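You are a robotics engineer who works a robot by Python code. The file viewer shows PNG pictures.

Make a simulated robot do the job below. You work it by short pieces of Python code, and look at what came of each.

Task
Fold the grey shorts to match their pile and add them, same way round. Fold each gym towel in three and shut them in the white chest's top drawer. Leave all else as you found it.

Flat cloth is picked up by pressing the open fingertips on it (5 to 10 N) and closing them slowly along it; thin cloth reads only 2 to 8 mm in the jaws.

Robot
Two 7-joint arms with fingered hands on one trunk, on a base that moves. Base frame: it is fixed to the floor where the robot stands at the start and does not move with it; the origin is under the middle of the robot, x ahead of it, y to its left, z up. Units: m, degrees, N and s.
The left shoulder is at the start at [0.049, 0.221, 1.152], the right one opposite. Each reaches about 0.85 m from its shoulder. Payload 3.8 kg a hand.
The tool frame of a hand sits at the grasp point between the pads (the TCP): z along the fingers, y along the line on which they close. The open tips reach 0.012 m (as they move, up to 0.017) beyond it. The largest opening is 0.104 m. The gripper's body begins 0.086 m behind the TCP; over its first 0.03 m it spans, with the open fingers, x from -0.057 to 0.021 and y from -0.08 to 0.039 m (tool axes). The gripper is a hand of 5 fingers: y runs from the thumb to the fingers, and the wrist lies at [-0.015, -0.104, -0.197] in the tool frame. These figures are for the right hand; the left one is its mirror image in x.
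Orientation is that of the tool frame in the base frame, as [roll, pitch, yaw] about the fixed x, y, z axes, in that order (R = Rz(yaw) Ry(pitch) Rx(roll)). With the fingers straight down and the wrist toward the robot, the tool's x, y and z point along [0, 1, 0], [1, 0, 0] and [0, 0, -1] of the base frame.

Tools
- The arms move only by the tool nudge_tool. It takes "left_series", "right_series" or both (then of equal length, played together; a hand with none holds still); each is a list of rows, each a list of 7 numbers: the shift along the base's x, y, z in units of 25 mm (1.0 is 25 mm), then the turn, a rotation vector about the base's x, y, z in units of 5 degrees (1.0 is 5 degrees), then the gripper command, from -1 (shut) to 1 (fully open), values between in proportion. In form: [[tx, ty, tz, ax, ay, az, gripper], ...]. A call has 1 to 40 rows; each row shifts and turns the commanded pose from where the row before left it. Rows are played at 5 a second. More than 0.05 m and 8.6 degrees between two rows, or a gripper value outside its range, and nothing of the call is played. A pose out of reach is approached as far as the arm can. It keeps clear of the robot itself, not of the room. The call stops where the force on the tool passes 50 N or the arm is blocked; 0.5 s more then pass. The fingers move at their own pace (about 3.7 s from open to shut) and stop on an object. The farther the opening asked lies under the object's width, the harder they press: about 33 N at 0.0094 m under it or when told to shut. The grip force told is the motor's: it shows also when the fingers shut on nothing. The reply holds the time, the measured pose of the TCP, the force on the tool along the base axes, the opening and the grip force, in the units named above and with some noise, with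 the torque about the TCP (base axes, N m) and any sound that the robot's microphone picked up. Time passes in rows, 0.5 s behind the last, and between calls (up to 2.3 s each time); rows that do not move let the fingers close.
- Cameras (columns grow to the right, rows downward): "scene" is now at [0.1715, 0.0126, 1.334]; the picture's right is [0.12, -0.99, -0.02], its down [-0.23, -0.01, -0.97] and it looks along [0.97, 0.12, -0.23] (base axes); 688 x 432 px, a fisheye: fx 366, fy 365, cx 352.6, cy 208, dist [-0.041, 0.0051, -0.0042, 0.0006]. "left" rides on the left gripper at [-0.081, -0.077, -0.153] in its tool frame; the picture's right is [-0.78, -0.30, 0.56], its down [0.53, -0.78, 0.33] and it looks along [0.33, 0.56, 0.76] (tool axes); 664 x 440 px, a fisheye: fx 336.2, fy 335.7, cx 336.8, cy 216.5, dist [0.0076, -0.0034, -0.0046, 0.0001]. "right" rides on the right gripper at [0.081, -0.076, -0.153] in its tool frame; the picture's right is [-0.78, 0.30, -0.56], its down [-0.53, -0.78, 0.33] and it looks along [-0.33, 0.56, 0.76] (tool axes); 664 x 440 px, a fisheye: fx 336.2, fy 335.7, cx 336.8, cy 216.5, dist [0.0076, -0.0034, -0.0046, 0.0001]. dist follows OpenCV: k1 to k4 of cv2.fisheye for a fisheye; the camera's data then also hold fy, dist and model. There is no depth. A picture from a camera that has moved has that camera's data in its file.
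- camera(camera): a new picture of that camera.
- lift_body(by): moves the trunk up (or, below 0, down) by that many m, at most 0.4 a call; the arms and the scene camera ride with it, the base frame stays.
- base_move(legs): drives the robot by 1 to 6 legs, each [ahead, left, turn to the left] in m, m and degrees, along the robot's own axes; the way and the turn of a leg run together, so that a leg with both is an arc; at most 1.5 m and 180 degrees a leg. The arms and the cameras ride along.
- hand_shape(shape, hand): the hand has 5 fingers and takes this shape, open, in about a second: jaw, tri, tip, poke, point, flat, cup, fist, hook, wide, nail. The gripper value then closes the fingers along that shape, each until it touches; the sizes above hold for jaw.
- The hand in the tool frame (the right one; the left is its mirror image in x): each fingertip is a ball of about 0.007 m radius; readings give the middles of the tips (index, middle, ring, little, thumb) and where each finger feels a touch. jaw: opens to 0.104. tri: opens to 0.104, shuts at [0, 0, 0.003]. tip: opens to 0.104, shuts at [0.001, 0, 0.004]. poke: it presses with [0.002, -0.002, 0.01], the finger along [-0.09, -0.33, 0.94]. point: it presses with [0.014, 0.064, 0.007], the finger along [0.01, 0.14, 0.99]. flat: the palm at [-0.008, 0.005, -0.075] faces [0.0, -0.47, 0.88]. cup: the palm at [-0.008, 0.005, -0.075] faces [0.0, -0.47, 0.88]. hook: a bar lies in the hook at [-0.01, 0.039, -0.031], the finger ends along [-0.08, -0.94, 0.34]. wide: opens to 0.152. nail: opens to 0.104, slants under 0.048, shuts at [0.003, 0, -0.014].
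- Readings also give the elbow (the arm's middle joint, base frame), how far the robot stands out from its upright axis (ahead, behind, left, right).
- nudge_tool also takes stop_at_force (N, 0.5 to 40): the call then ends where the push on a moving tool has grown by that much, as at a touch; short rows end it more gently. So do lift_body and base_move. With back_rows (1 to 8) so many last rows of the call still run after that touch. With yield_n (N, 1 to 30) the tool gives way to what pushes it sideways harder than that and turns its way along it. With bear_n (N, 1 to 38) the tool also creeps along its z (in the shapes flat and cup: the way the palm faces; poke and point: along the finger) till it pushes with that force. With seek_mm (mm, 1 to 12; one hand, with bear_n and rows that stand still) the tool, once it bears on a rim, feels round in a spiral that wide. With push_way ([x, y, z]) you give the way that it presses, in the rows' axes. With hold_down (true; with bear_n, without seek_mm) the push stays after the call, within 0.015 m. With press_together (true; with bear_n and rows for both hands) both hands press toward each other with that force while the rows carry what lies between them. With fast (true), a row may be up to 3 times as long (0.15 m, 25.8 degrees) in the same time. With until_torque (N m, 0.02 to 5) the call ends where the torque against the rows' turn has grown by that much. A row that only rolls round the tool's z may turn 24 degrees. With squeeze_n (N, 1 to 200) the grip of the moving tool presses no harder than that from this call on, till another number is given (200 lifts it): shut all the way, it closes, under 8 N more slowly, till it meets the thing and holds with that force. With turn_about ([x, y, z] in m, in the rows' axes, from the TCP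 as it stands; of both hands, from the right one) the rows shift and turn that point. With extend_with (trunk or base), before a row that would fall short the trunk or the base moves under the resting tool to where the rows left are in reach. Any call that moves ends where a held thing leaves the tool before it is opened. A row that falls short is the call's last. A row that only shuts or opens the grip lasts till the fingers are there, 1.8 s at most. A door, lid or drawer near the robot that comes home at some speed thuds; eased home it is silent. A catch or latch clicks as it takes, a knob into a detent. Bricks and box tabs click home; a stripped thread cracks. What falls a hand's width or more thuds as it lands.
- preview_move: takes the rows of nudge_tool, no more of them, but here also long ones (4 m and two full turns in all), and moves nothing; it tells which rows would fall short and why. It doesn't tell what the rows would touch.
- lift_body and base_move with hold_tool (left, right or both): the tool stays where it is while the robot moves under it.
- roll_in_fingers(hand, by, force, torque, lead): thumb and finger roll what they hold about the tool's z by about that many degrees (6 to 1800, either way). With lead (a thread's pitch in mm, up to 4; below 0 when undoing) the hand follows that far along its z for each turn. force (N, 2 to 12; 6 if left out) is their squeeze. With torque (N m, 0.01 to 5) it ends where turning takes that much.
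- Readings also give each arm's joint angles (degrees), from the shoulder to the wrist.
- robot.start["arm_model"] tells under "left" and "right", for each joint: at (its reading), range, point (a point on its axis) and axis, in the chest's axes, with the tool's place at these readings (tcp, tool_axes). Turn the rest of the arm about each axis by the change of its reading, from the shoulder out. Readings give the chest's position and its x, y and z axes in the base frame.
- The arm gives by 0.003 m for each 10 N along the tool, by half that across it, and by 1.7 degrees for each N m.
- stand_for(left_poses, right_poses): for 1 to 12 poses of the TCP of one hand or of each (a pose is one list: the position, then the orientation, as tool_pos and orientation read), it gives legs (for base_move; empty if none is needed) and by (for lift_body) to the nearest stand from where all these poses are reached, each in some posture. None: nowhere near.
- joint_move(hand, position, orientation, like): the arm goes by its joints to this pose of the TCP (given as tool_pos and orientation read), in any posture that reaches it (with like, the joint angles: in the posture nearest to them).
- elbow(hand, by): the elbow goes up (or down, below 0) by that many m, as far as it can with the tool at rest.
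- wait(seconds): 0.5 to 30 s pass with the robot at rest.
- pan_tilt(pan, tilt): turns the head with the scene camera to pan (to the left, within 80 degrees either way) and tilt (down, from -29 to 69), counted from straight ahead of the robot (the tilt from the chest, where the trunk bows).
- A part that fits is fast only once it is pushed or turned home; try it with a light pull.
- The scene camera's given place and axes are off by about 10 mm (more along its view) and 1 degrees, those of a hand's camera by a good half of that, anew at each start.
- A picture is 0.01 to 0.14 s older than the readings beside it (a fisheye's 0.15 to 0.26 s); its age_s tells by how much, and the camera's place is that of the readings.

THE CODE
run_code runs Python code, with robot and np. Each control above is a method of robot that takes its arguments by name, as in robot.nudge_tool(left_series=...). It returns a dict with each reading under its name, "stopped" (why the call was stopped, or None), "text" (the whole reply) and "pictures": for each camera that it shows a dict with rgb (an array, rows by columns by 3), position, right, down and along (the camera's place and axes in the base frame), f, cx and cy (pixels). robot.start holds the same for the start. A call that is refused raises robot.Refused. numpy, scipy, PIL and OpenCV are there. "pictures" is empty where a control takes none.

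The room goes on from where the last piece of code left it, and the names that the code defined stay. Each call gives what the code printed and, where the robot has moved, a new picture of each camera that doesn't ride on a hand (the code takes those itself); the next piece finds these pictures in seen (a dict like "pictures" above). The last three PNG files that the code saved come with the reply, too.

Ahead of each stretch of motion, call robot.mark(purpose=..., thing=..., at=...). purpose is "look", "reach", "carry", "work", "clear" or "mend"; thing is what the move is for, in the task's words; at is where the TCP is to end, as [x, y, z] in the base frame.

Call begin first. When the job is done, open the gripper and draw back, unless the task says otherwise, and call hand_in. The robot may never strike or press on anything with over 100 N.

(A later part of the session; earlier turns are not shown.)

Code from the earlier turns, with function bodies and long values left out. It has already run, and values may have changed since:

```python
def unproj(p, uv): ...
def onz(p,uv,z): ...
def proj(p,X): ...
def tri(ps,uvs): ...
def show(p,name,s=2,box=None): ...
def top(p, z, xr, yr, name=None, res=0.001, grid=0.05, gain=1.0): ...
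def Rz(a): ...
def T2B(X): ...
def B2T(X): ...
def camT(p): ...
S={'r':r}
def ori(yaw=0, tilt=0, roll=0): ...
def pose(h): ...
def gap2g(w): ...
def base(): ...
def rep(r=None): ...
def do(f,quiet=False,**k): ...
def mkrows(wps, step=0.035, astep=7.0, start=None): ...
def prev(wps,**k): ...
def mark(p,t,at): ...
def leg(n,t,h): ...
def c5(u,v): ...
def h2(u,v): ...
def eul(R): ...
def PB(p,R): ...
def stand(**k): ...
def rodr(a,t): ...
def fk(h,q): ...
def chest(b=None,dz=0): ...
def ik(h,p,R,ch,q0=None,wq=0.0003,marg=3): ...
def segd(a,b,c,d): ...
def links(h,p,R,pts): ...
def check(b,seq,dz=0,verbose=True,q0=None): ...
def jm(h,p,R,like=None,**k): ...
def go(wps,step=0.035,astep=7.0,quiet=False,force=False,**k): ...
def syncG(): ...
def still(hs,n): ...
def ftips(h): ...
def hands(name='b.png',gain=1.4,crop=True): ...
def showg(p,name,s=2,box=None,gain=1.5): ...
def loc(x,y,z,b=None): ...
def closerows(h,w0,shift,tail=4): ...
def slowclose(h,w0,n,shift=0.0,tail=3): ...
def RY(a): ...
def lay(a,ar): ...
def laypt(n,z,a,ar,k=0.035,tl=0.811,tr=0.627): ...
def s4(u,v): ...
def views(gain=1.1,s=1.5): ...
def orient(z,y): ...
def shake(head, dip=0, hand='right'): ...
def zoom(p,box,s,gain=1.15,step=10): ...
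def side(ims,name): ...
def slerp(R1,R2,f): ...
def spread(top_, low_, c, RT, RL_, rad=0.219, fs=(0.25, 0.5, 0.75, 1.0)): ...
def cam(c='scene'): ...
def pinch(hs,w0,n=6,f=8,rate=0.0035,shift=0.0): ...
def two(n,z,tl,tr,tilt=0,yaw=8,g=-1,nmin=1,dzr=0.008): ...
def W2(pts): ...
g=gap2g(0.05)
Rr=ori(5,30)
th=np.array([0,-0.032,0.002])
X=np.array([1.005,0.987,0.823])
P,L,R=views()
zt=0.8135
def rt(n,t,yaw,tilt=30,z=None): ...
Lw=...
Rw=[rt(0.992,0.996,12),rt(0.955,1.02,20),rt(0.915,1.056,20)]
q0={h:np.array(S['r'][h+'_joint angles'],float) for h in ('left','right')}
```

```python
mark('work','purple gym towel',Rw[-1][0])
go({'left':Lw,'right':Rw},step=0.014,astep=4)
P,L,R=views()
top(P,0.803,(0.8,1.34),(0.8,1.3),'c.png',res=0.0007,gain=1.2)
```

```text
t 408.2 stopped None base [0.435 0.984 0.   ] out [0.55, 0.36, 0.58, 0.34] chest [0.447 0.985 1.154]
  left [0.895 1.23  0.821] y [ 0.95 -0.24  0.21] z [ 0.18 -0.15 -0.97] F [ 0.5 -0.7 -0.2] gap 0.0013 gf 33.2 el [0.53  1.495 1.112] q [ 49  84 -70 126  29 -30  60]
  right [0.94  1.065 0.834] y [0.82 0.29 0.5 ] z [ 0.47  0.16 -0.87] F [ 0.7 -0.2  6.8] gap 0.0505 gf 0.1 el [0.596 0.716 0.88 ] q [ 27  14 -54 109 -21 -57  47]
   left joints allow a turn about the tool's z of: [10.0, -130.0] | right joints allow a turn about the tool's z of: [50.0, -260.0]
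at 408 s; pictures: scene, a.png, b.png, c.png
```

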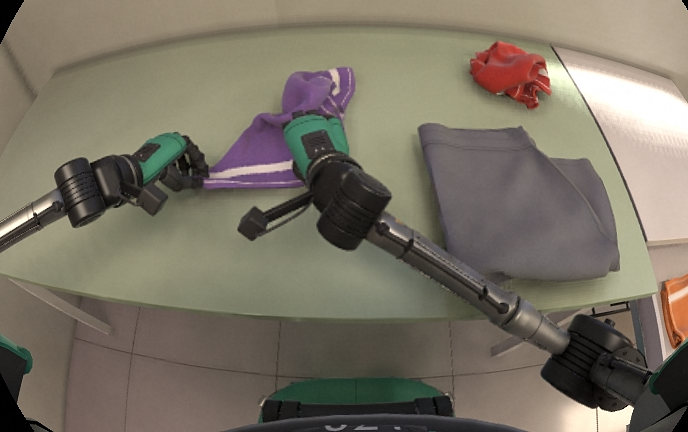

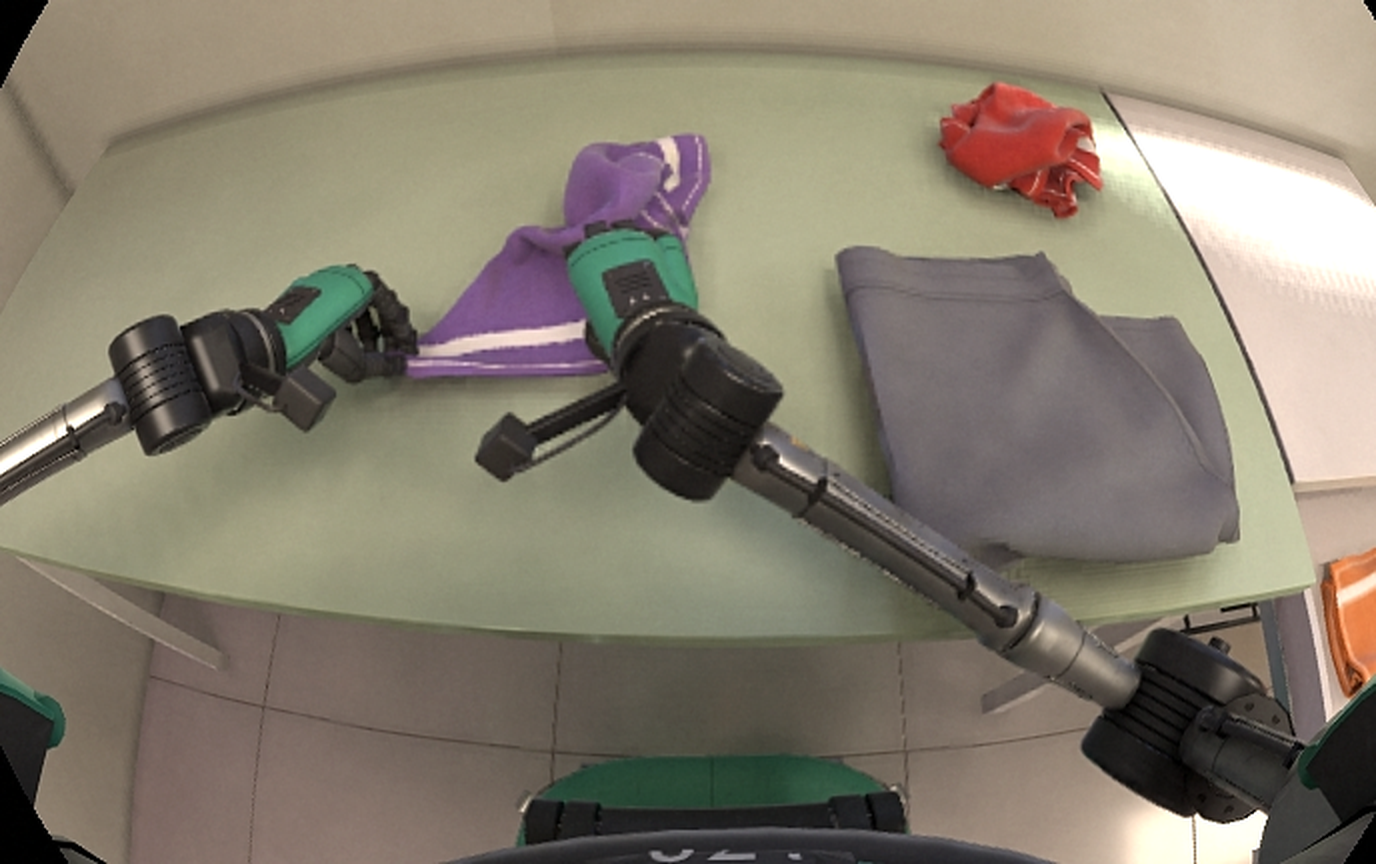

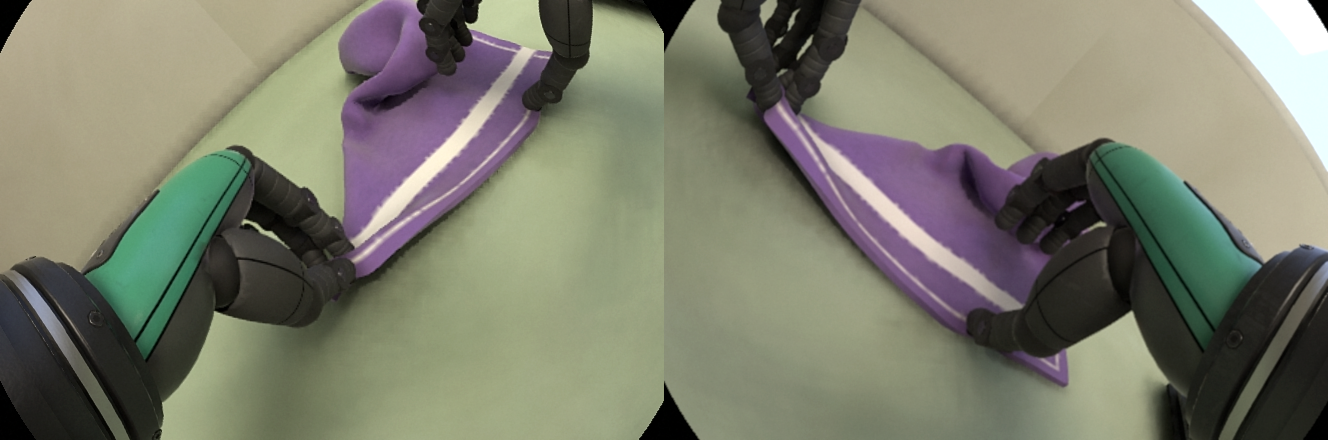

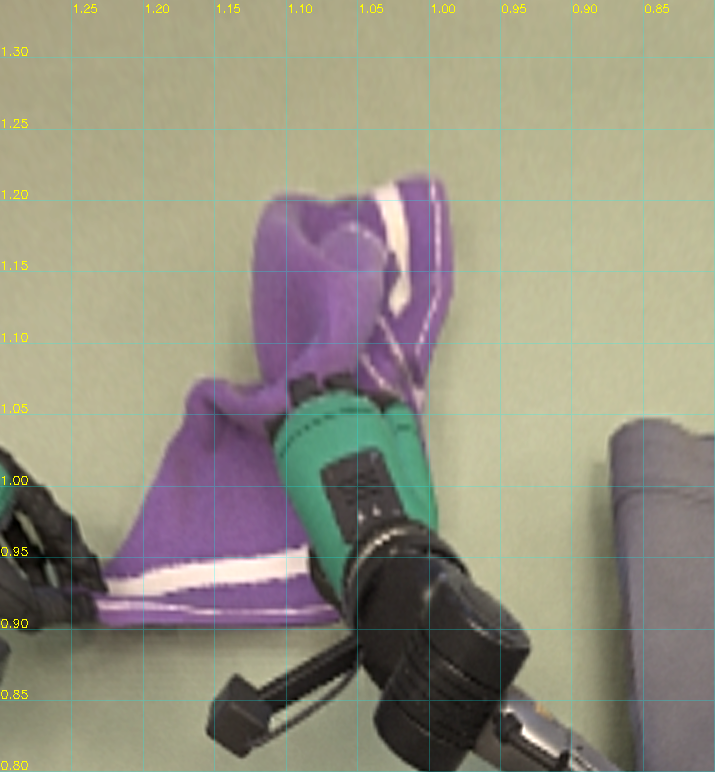

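```python
print(onz(R,[(402,386),(330,345),(402,350)],0.812))
side([zoom(R,(60,60,180,160),5),zoom(L,(290,210,410,310),5)],'a.png')
top(R,0.812,(0.86,1.06),(0.94,1.14),'c.png',res=0.0003,grid=0.02,gain=1.3)
print(S['r']['left_fingertips'])
```

```text
[[0.921 0.986 0.812]
 [0.911 1.041 0.812]
 [0.951 0.99  0.812]]
[[-0.0056, 0.0117, 0.0048], [0.0108, 0.0079, 0.0034], [0.0279, 0.0031, 0.0003], [0.0435, 0.0044, -0.0121], [-0.0033, -0.0013, 0.0011]]
at 408 s; pictures: a.png, c.png
```

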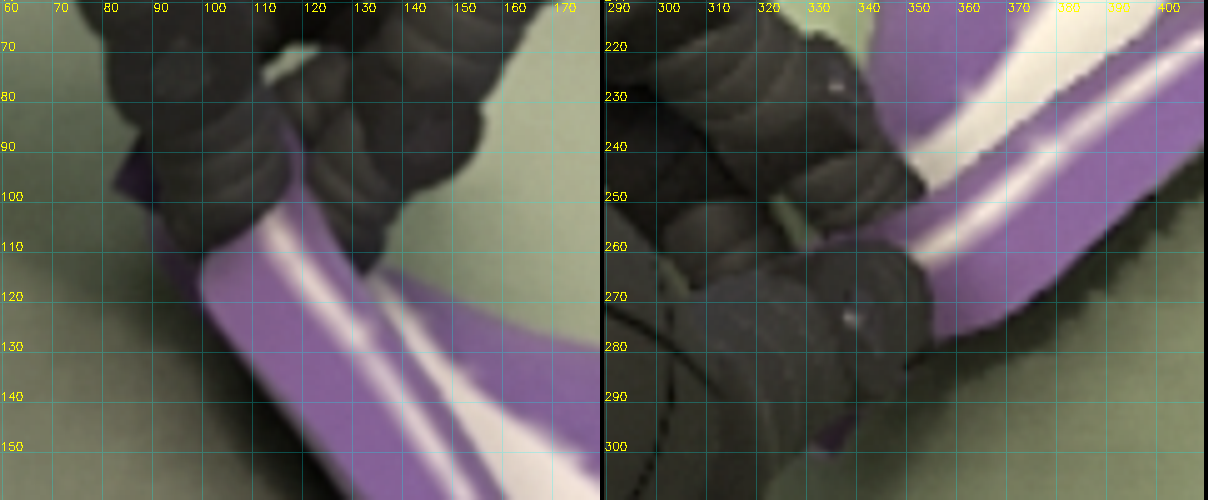

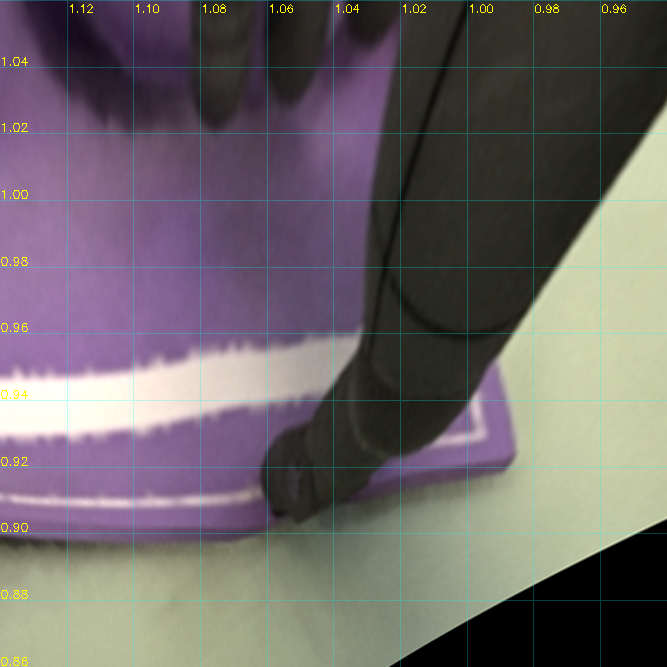

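```python
mark('reach','purple gym towel',[0.931,1.008,0.82])
g=gap2g(0.036)
go({'right':[([0.935,1.055,0.85],ori(18,25),g,2),([0.928,1.012,0.845],ori(12,12),g,3),([0.929,1.008,0.827],ori(12,11),g,3)]},step=0.02,astep=5,quiet=True)
R=cam('right'); print(ftips('right'))
top(R,0.812,(0.86,1.06),(0.94,1.14),'a.png',res=0.0003,grid=0.02,gain=1.3)
pinch(['right'],0.036,shift=0.3)
```

```text
[[0.952 1.02  0.825]
 [0.956 1.003 0.824]
 [0.958 0.987 0.829]
 [0.962 0.973 0.84 ]
 [0.905 1.004 0.816]]
['right_touch: [-, -, -, -, [0.0029, -0.029, 0.0122]]']
t 415.9 stopped None base [0.435 0.984 0.   ] out [0.54, 0.36, 0.58, 0.34] chest [0.446 0.985 1.154]
  left [0.894 1.23  0.822] y [ 0.95 -0.24  0.21] z [ 0.18 -0.15 -0.97] F [ 0.3 -0.4 -0.5] gap 0.0013 gf 33.1 el [0.53  1.495 1.113] q [ 49  84 -70 126  29 -29  60]
  right [0.935 1.011 0.815] y [0.96 0.21 0.2 ] z [ 0.19  0.05 -0.98] F [ 0.  -0.4  7.5] gap 0.0069 gf 32.9 el [0.608 0.72  0.885] q [ 29  13 -47 110  -5 -75  40]
   right joints allow a turn about the tool's z of: [60.0, -220.0]
right z [0.821] y: index 0.0105 mid 0.0113 thumb 0.0045
at 416 s; pictures: scene, a.png, c.png
```

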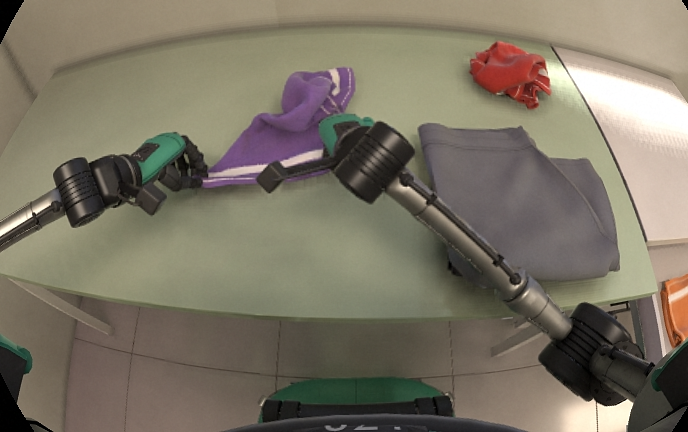

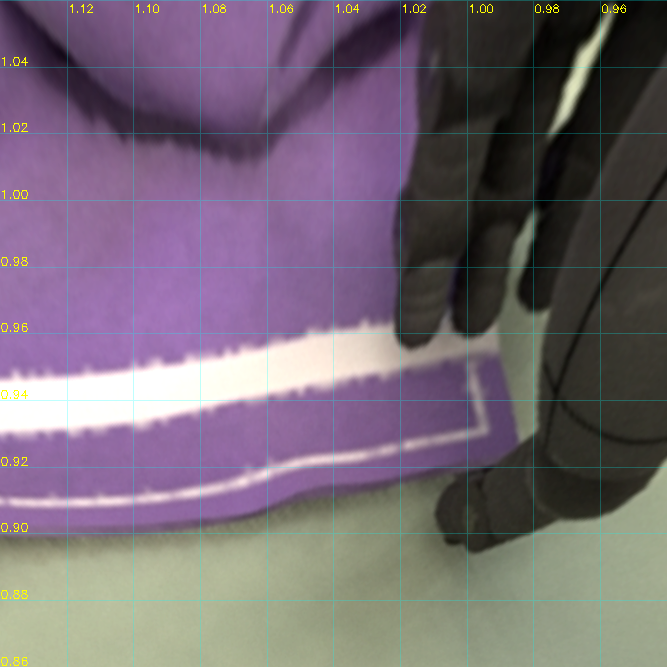

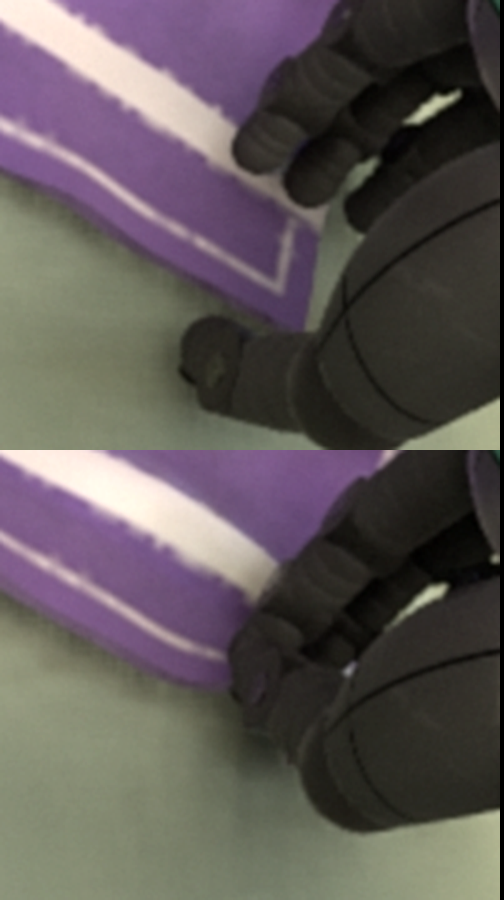

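```python
P,L,R=views()
side([zoom(L,(480,0,640,130),5),zoom(R,(270,200,410,330),5)],'a.png')
print(S['r']['right_fingertips'],[l for l in S['r']['text'].split('\n') if 'touch' in l])
```

```text
[[0.0037, 0.0105, 0.0037], [-0.0122, 0.0113, 0.003], [-0.0271, 0.0077, -0.0002], [-0.0418, 0.0087, -0.0121], [0.002, 0.0045, -0.0039]] []
at 417 s; pictures: b.png, a.png
```

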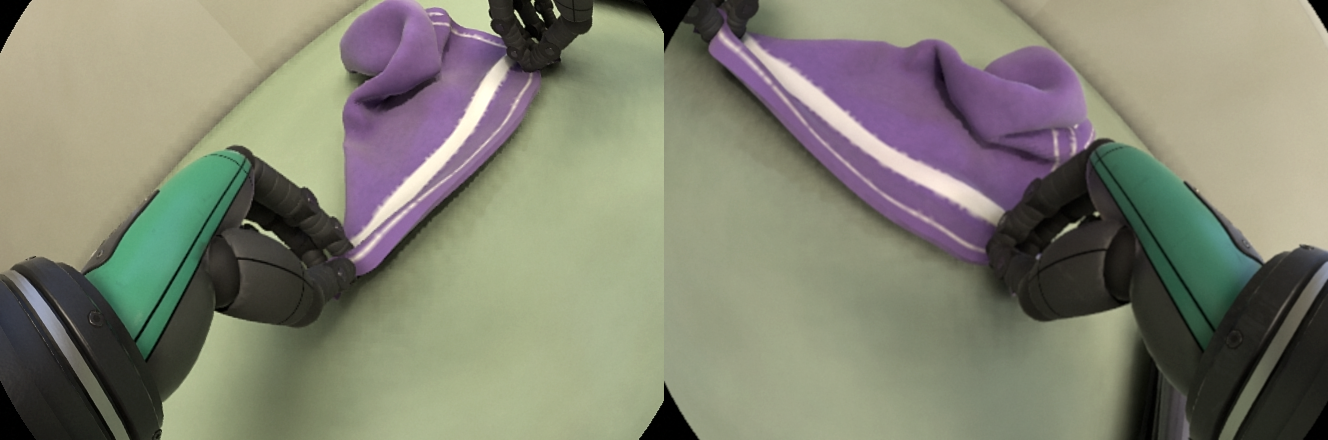

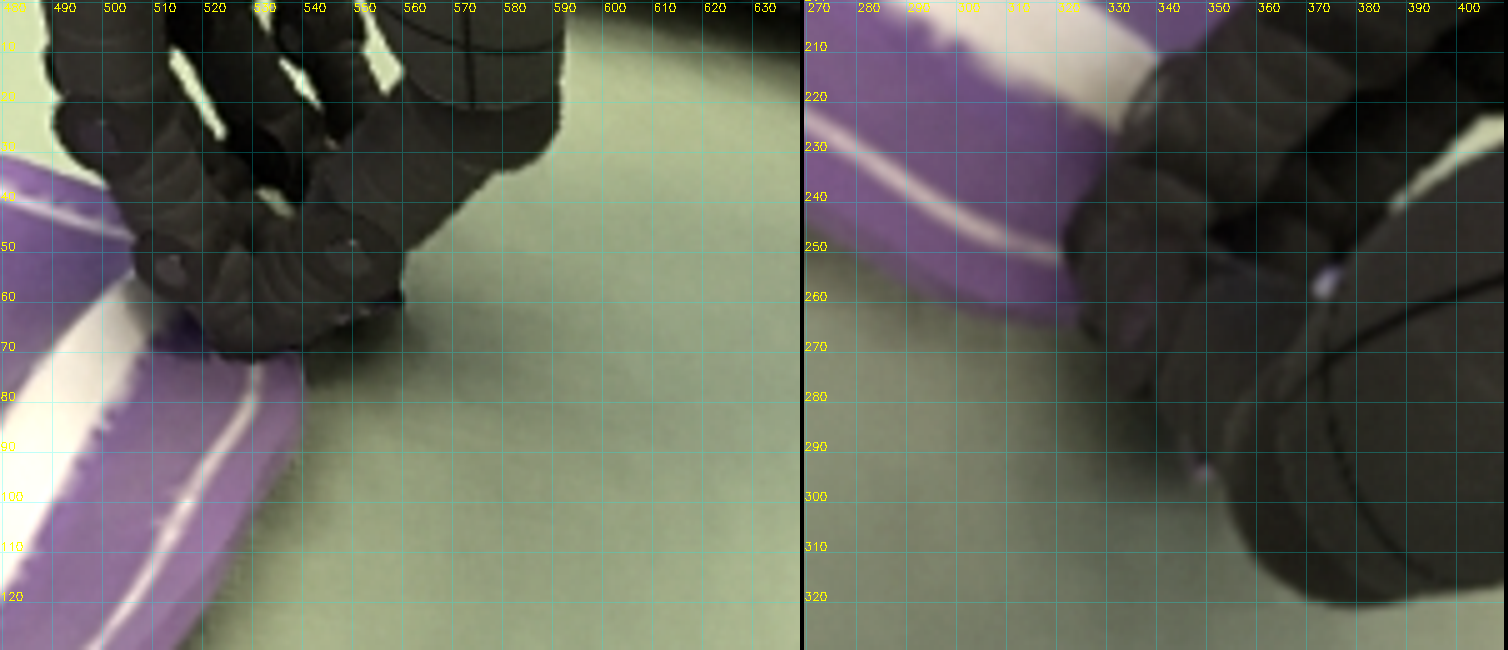

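```python
mark('mend','purple gym towel',[0.95,1.012,0.82])
g=gap2g(0.046)
go({'right':[([0.94,1.011,0.832],ori(14,10),None,2),([0.945,1.012,0.836],ori(16,8),g,8)]},step=0.02,astep=5,quiet=True)
R=cam('right'); print(ftips('right'))
top(R,0.812,(0.86,1.06),(0.94,1.14),'a.png',res=0.0003,grid=0.02,gain=1.3)
```

```text
[[0.972 1.026 0.831]
 [0.977 1.01  0.83 ]
 [0.983 0.993 0.835]
 [0.986 0.98  0.846]
 [0.916 1.004 0.823]]
at 419 s; pictures: scene, a.png
```

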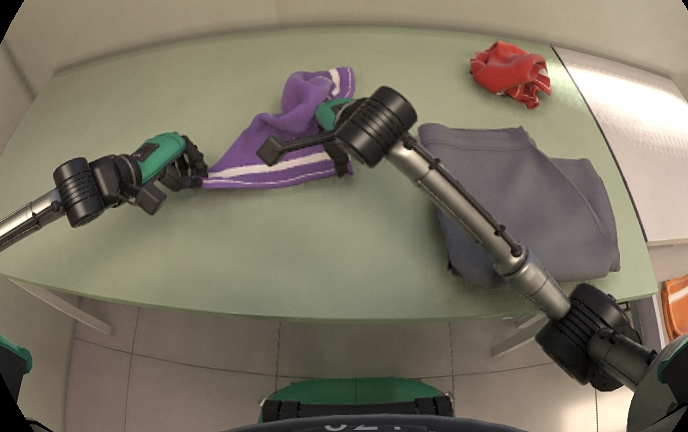

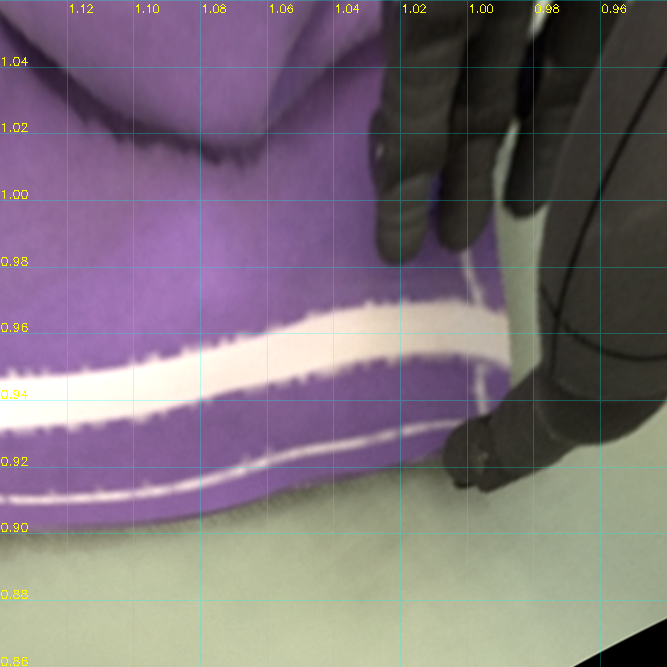

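```python
go({'right':[([0.938,1.011,0.824],ori(13,8),g,2)]},step=0.02,astep=5,quiet=True)
pinch(['right'],0.046,shift=0.3)
L=cam('left'); side([zoom(L,(480,0,640,130),5)],'a.png')
```

```text
['right_touch: [-, -, -, -, [0.0038, -0.034, 0.0115]]']
t 426.6 stopped None base [0.435 0.984 0.   ] out [0.56, 0.36, 0.58, 0.34] chest [0.446 0.986 1.153]
  left [0.894 1.23  0.823] y [ 0.95 -0.24  0.21] z [ 0.18 -0.15 -0.97] F [ 0.5  0.1 -0.1] gap 0.0013 gf 33.2 el [0.53  1.495 1.113] q [ 49  84 -70 126  29 -29  60]
  right [0.946 1.013 0.815] y [0.96 0.23 0.15] z [ 0.14  0.03 -0.99] F [-0.2 -1.5  9. ] gap 0.0109 gf 33.2 el [0.621 0.728 0.89 ] q [ 31  11 -46 106  -1 -77  37]
   right joints allow a turn about the tool's z of: [60.0, -210.0]
right z [0.819] y: index 0.0108 mid 0.0162 thumb -0.0036
at 427 s; pictures: scene, c.png, a.png
```

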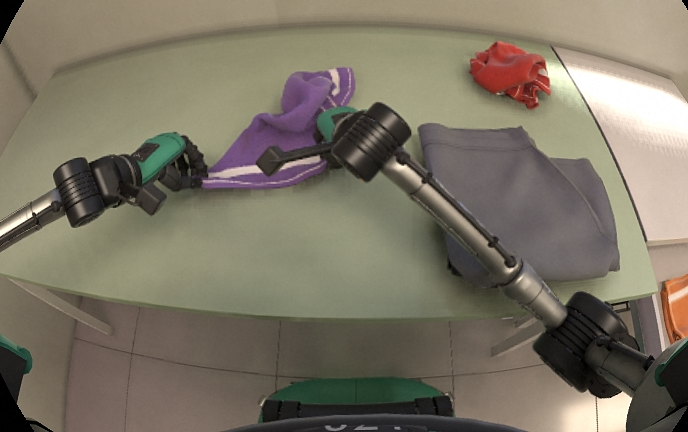

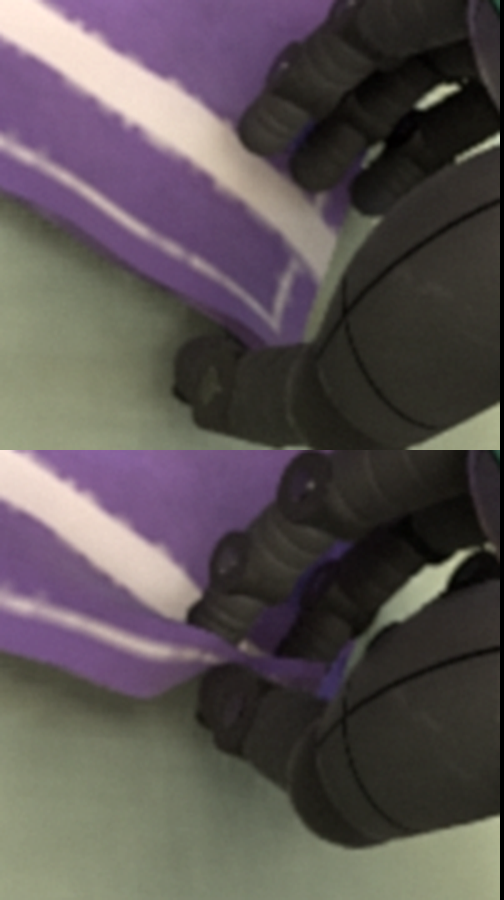

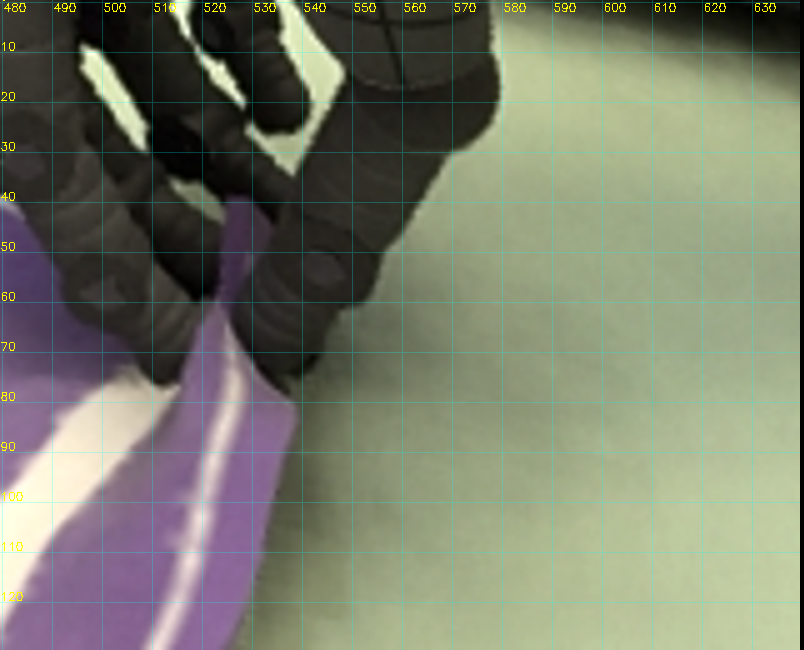

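```python
mark('work','purple gym towel',[0.62,1.395,1.06])
w={'left':[([0.925,1.225,0.87],ori(-12,12,-4),-1),([0.97,1.20,0.96],ori(-8,16),-1),([1.0,1.18,1.07],ori(-8,22),-1)],
   'right':[([0.955,1.003,0.875],ori(12,12),-1),([0.975,0.974,0.968],ori(8,16),-1),([1.0,0.952,1.078],ori(8,22),-1)]}
go(w,step=0.03)
do('base_move',legs=[leg(0.06,1.28,0)])
P,L,R=views()
```

```text
t 429.3 stopped None base [0.435 0.984 0.   ] out [0.6, 0.36, 0.55, 0.34] chest [0.447 0.986 1.153]
  left [1.001 1.179 1.069] y [ 0.92 -0.13  0.37] z [ 0.37 -0.05 -0.93] F [ 0.4 -0.8 -0.6] gap 0.0013 gf 32.8 el [0.634 1.458 1.11 ] q [ 77  64 -55 122  47 -67  49]
  right [1.    0.952 1.073] y [0.92 0.13 0.36] z [ 0.36  0.05 -0.93] F [ 0.2  1.2 -0.7] gap 0.0043 gf 33.2 el [0.724 0.711 0.983] q [ 58  14 -36 115  12 -96  35]
   left joints allow a turn about the tool's z of: [210.0, -120.0] | right joints allow a turn about the tool's z of: [40.0, -210.0]
t 433.1 stopped None base [0.06  1.277 0.7  ] out [0.6, 0.39, 0.55, 0.34] chest [0.068 1.275 1.153]
  left [0.62  1.472 1.069] y [ 0.92 -0.13  0.37] z [ 0.37 -0.05 -0.93] F [ 0.5 -0.7 -0.4] gap 0.0013 gf 33.5 el [0.251 1.748 1.11 ] q [ 77  64 -55 122  47 -67  49]
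  right [0.62  1.245 1.073] y [0.92 0.14 0.36] z [ 0.36  0.05 -0.93] F [-0.   0.9 -0.7] gap 0.0043 gf 33.4 el [0.346 1.002 0.983] q [ 58  14 -35 115  12 -96  35]
at 433 s; pictures: scene, a.png, b.png
```

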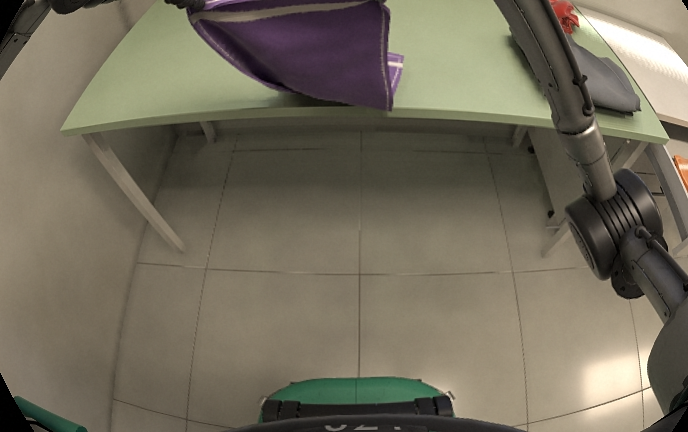

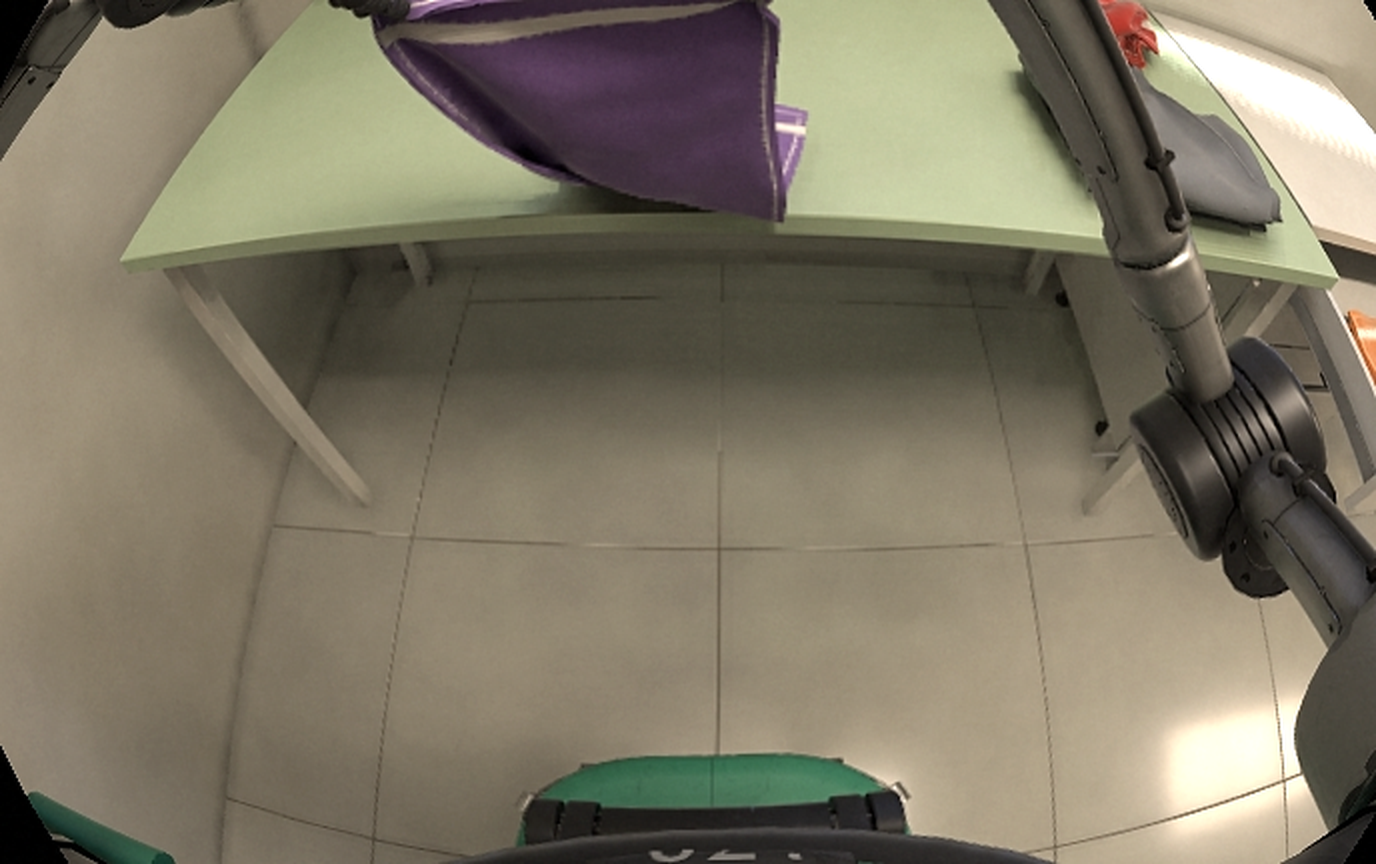

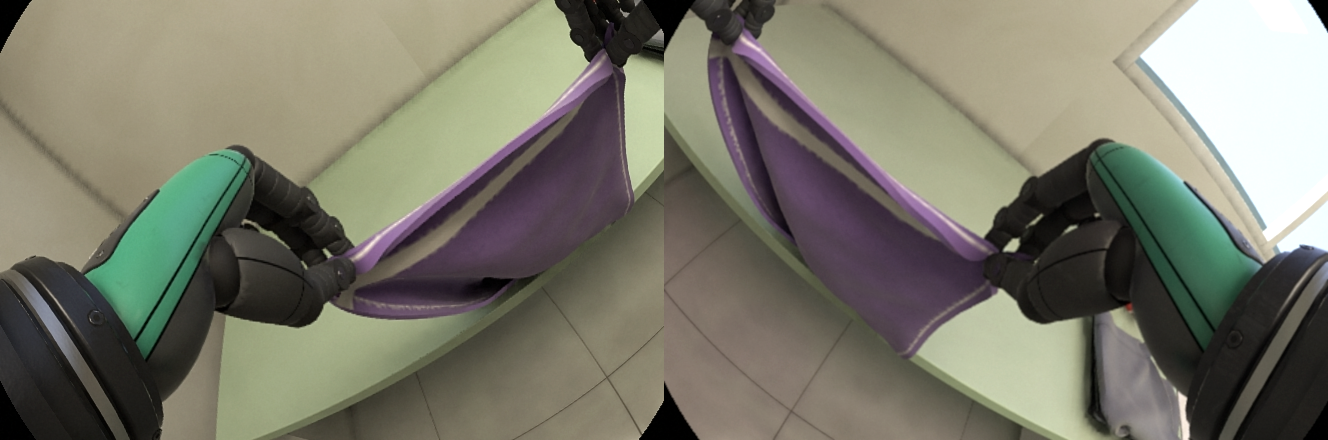

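```python
do('lift_body',by=0.22)
P,L,R=views()
```

```text
t 436.8 stopped None base [0.06  1.277 0.7  ] out [0.6, 0.39, 0.51, 0.32] chest [0.028 1.274 1.376]
  left [0.621 1.471 1.287] y [ 0.92 -0.13  0.37] z [ 0.37 -0.05 -0.93] F [ 0.3 -0.6 -0.4] gap 0.0013 gf 33.3 el [0.243 1.705 1.273] q [ 53  49 -36 113  40 -73  36]
  right [0.621 1.244 1.291] y [0.92 0.14 0.37] z [ 0.36  0.05 -0.93] F [-0.1  0.9 -0.9] gap 0.0043 gf 33.0 el [0.302 1.038 1.198] q [ 47   6 -30 107   6 -91  26]
at 437 s; pictures: scene, a.png, b.png
```

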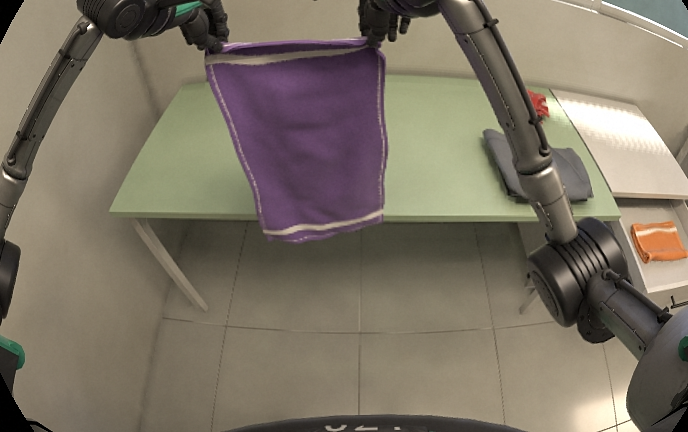

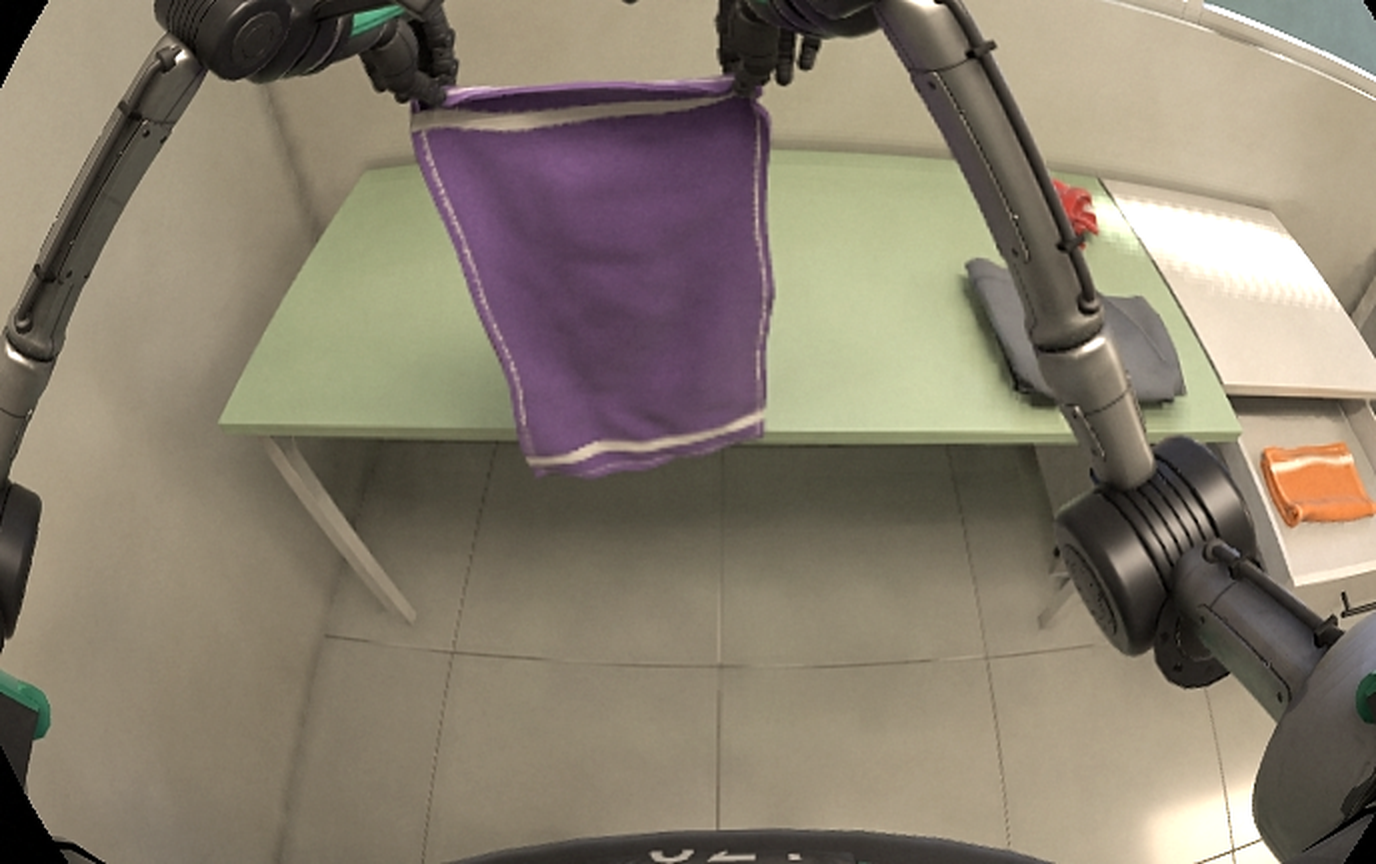

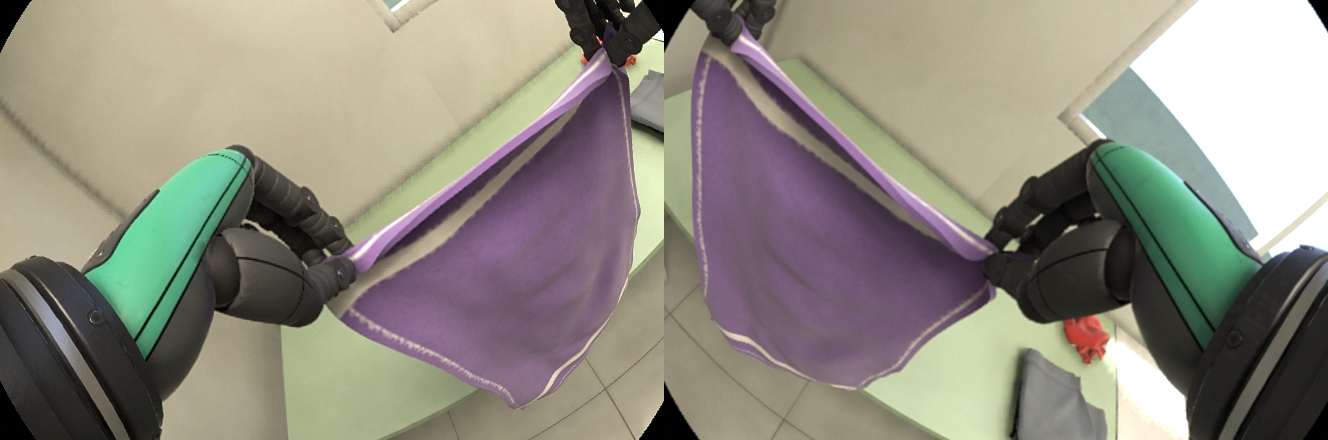

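```python
print(tri([P,L],[(535/2,474/2),(517,409)]),tri([P,R],[(764/2,434/2),(196,388)]))
tl,tr=1.394,1.166
mark('work','purple gym towel',[1.19,tl,0.835])
do('lift_body',by=-0.223,quiet=True)
go(W2([two(0.64,0.95,tl+0.02,tr+0.02,tilt=14),two(0.70,0.875,tl,tr,tilt=8),two(0.778,0.845,tl,tr,tilt=4)]),step=0.03)
do('base_move',legs=[leg(0.455,1.28,0)])
P,L,R=views()
top(P,0.802,(0.6,1.3),(1.05,1.55),'c.png',res=0.0007)
```

```text
(array([0.632, 1.477, 0.812]), [0.45585146427983636, 0.6203880382558288]) (array([0.673, 1.203, 0.845]), [4.098762687389674, 5.639635499220095])
t 444.1 stopped None base [0.06  1.277 0.7  ] out [0.77, 0.39, 0.36, 0.34] chest [0.069 1.275 1.15 ]
  left [0.779 1.394 0.843] y [ 0.99 -0.14  0.07] z [ 0.07 -0.01 -1.  ] F [-0.3 -0.9 -0.2] gap 0.0013 gf 33.4 el [0.358 1.544 1.   ] q [ 64  13 -41  58  28 -60  19]
  right [0.78  1.166 0.851] y [0.99 0.14 0.07] z [ 0.07  0.01 -1.  ] F [-0.1  1.  -1. ] gap 0.004 gf 32.6 el [0.36  1.017 0.994] q [ 63  11 -36  59  23 -63  18]
   left joints allow a turn about the tool's z of: [40.0, -60.0] | right joints allow a turn about the tool's z of: [60.0, -50.0]
t 448.2 stopped None base [0.465 1.274 0.   ] out [0.77, 0.33, 0.36, 0.34] chest [0.478 1.277 1.149]
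  left [1.188 1.391 0.842] y [ 0.99 -0.14  0.06] z [ 0.06 -0.01 -1.  ] F [ 0.2 -0.7 -0.4] gap 0.0013 gf 33.0 el [0.768 1.544 1.001] q [ 64  13 -41  57  28 -61  19]
  right [1.187 1.163 0.849] y [0.99 0.14 0.07] z [ 0.07  0.   -1.  ] F [-0.1  0.6 -1. ] gap 0.004 gf 32.9 el [0.766 1.018 0.994] q [ 63  11 -36  59  23 -63  18]
at 448 s; pictures: scene, a.png, b.png, c.png
```

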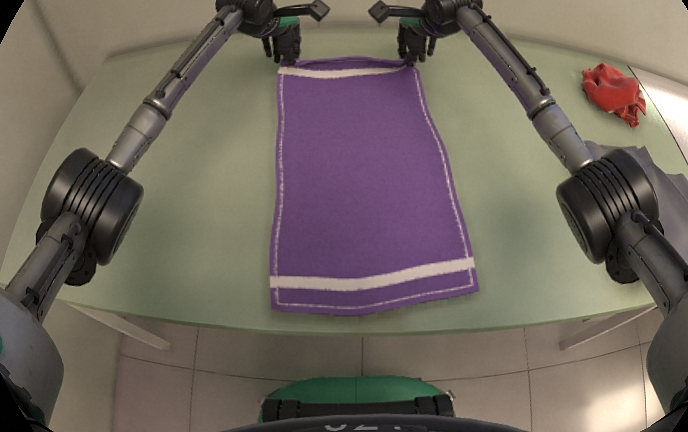

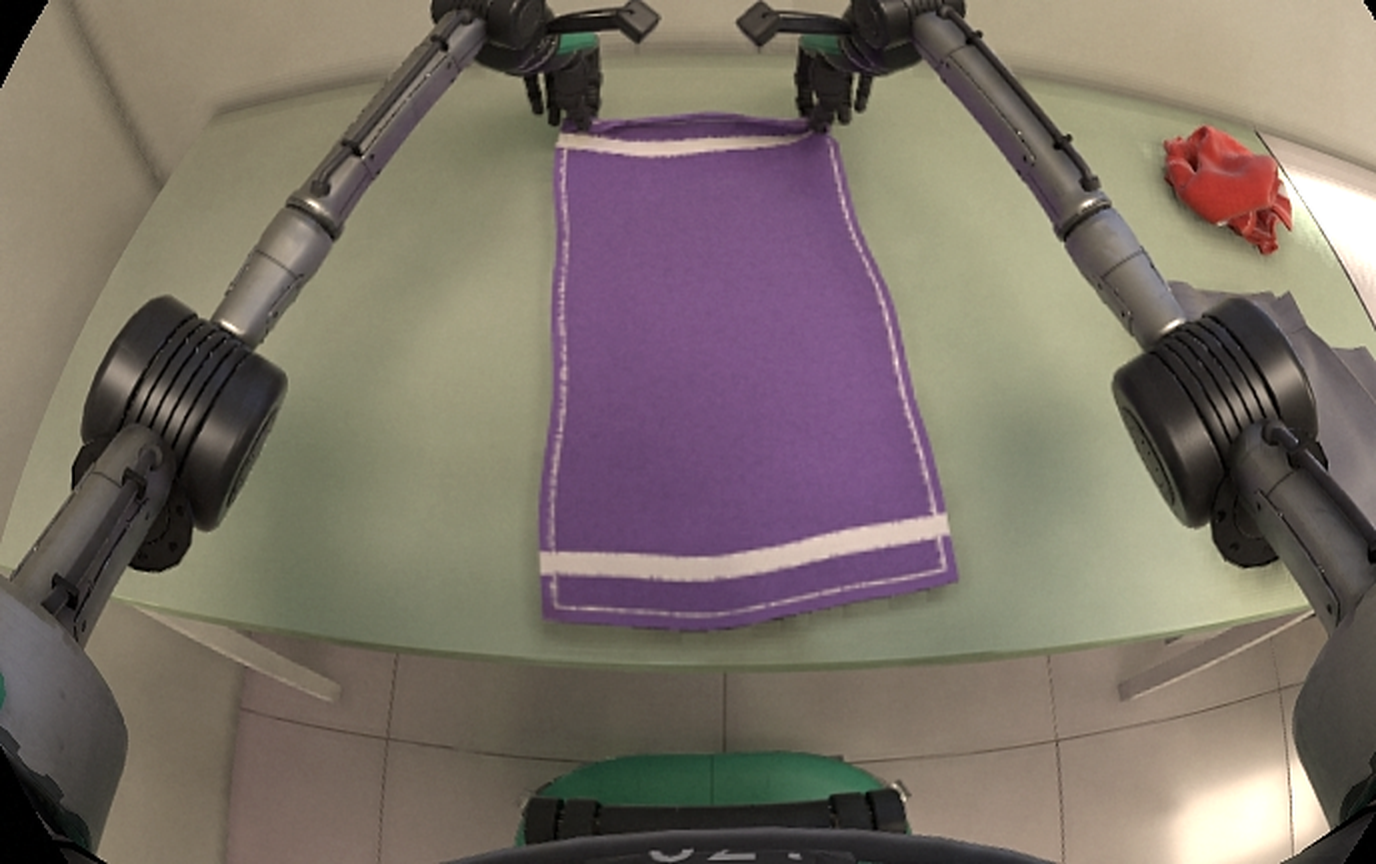

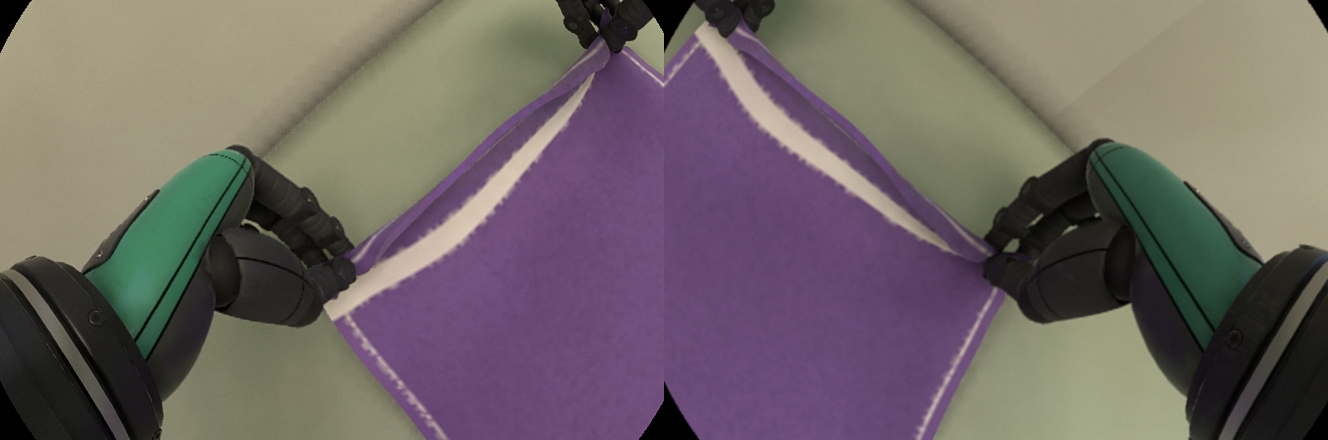

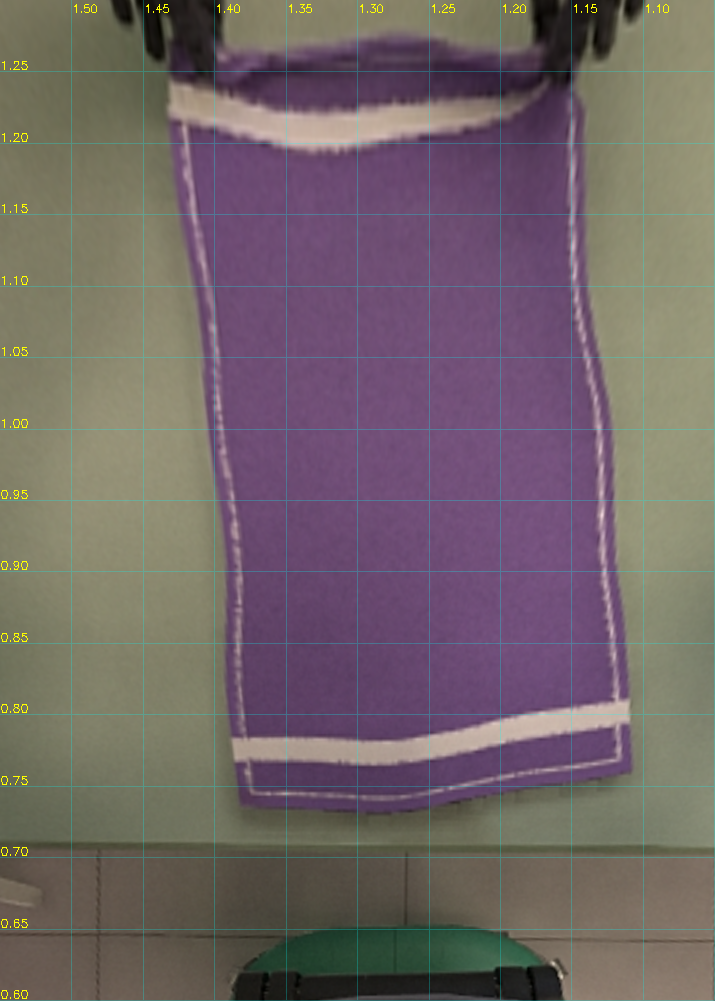

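```python
def TF(ang,pl,ul,pr,ur):
    U=np.array([np.cos(np.radians(ang)),np.sin(np.radians(ang)),0]); V=np.array([-U[1],U[0],0])
    def f(uL,uR,z,tilt,g=-1,nmin=1,dvl=0,dvr=0):
        a=np.array([pl[0],pl[1],z])+(uL-ul)*U+dvl*V; c=np.array([pr[0],pr[1],z+0.008])+(uR-ur)*U+dvr*V
        return (a,ori(ang-8,tilt),g,nmin),(c,ori(ang+8,tilt),g,nmin)
    return f,U,V
f,U,V=TF(4.5,pose('left')[0],0.450,pose('right')[0],0.431)
mark('work','purple gym towel',f(0.192,0.209,0.828,35)[0][0])
go(W2([f(0.432,0.415,0.872,10),f(0.392,0.379,0.895,18)]),step=0.022,quiet=True)
b=base(); do('base_move',legs=[leg(b[0]-0.13*U[0],b[1]-0.13*U[1],b[2])],quiet=True)
go(W2([f(0.224,0.230,0.868,28),f(0.192,0.207,0.828,35)]),step=0.018)
P,L,R=views()
top(P,0.805,(0.6,1.2),(1.05,1.55),'c.png',res=0.0007)
```

```text
t 453.3 stopped None base [ 0.339  1.27  -0.2  ] out [0.66, 0.38, 0.42, 0.41] chest [0.347 1.268 1.149]
  left [0.932 1.371 0.828] y [ 0.82 -0.05  0.58] z [ 0.57 -0.04 -0.82] F [ 1.1 -0.7 -0.1] gap 0.001 gf 33.5 el [0.486 1.613 0.897] q [ 25  29 -40 107 -22 -48  58]
  right [0.965 1.146 0.835] y [0.8  0.18 0.57] z [ 0.56  0.13 -0.82] F [-0.2  1.2 -0.3] gap 0.004 gf 33.2 el [0.486 0.936 0.891] q [ 24  25 -28 100   0 -35  31]
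   left joints allow a turn about the tool's z of: [70.0, -80.0] | right joints allow a turn about the tool's z of: [50.0, -40.0]
at 453 s; pictures: scene, a.png, b.png, c.png
```

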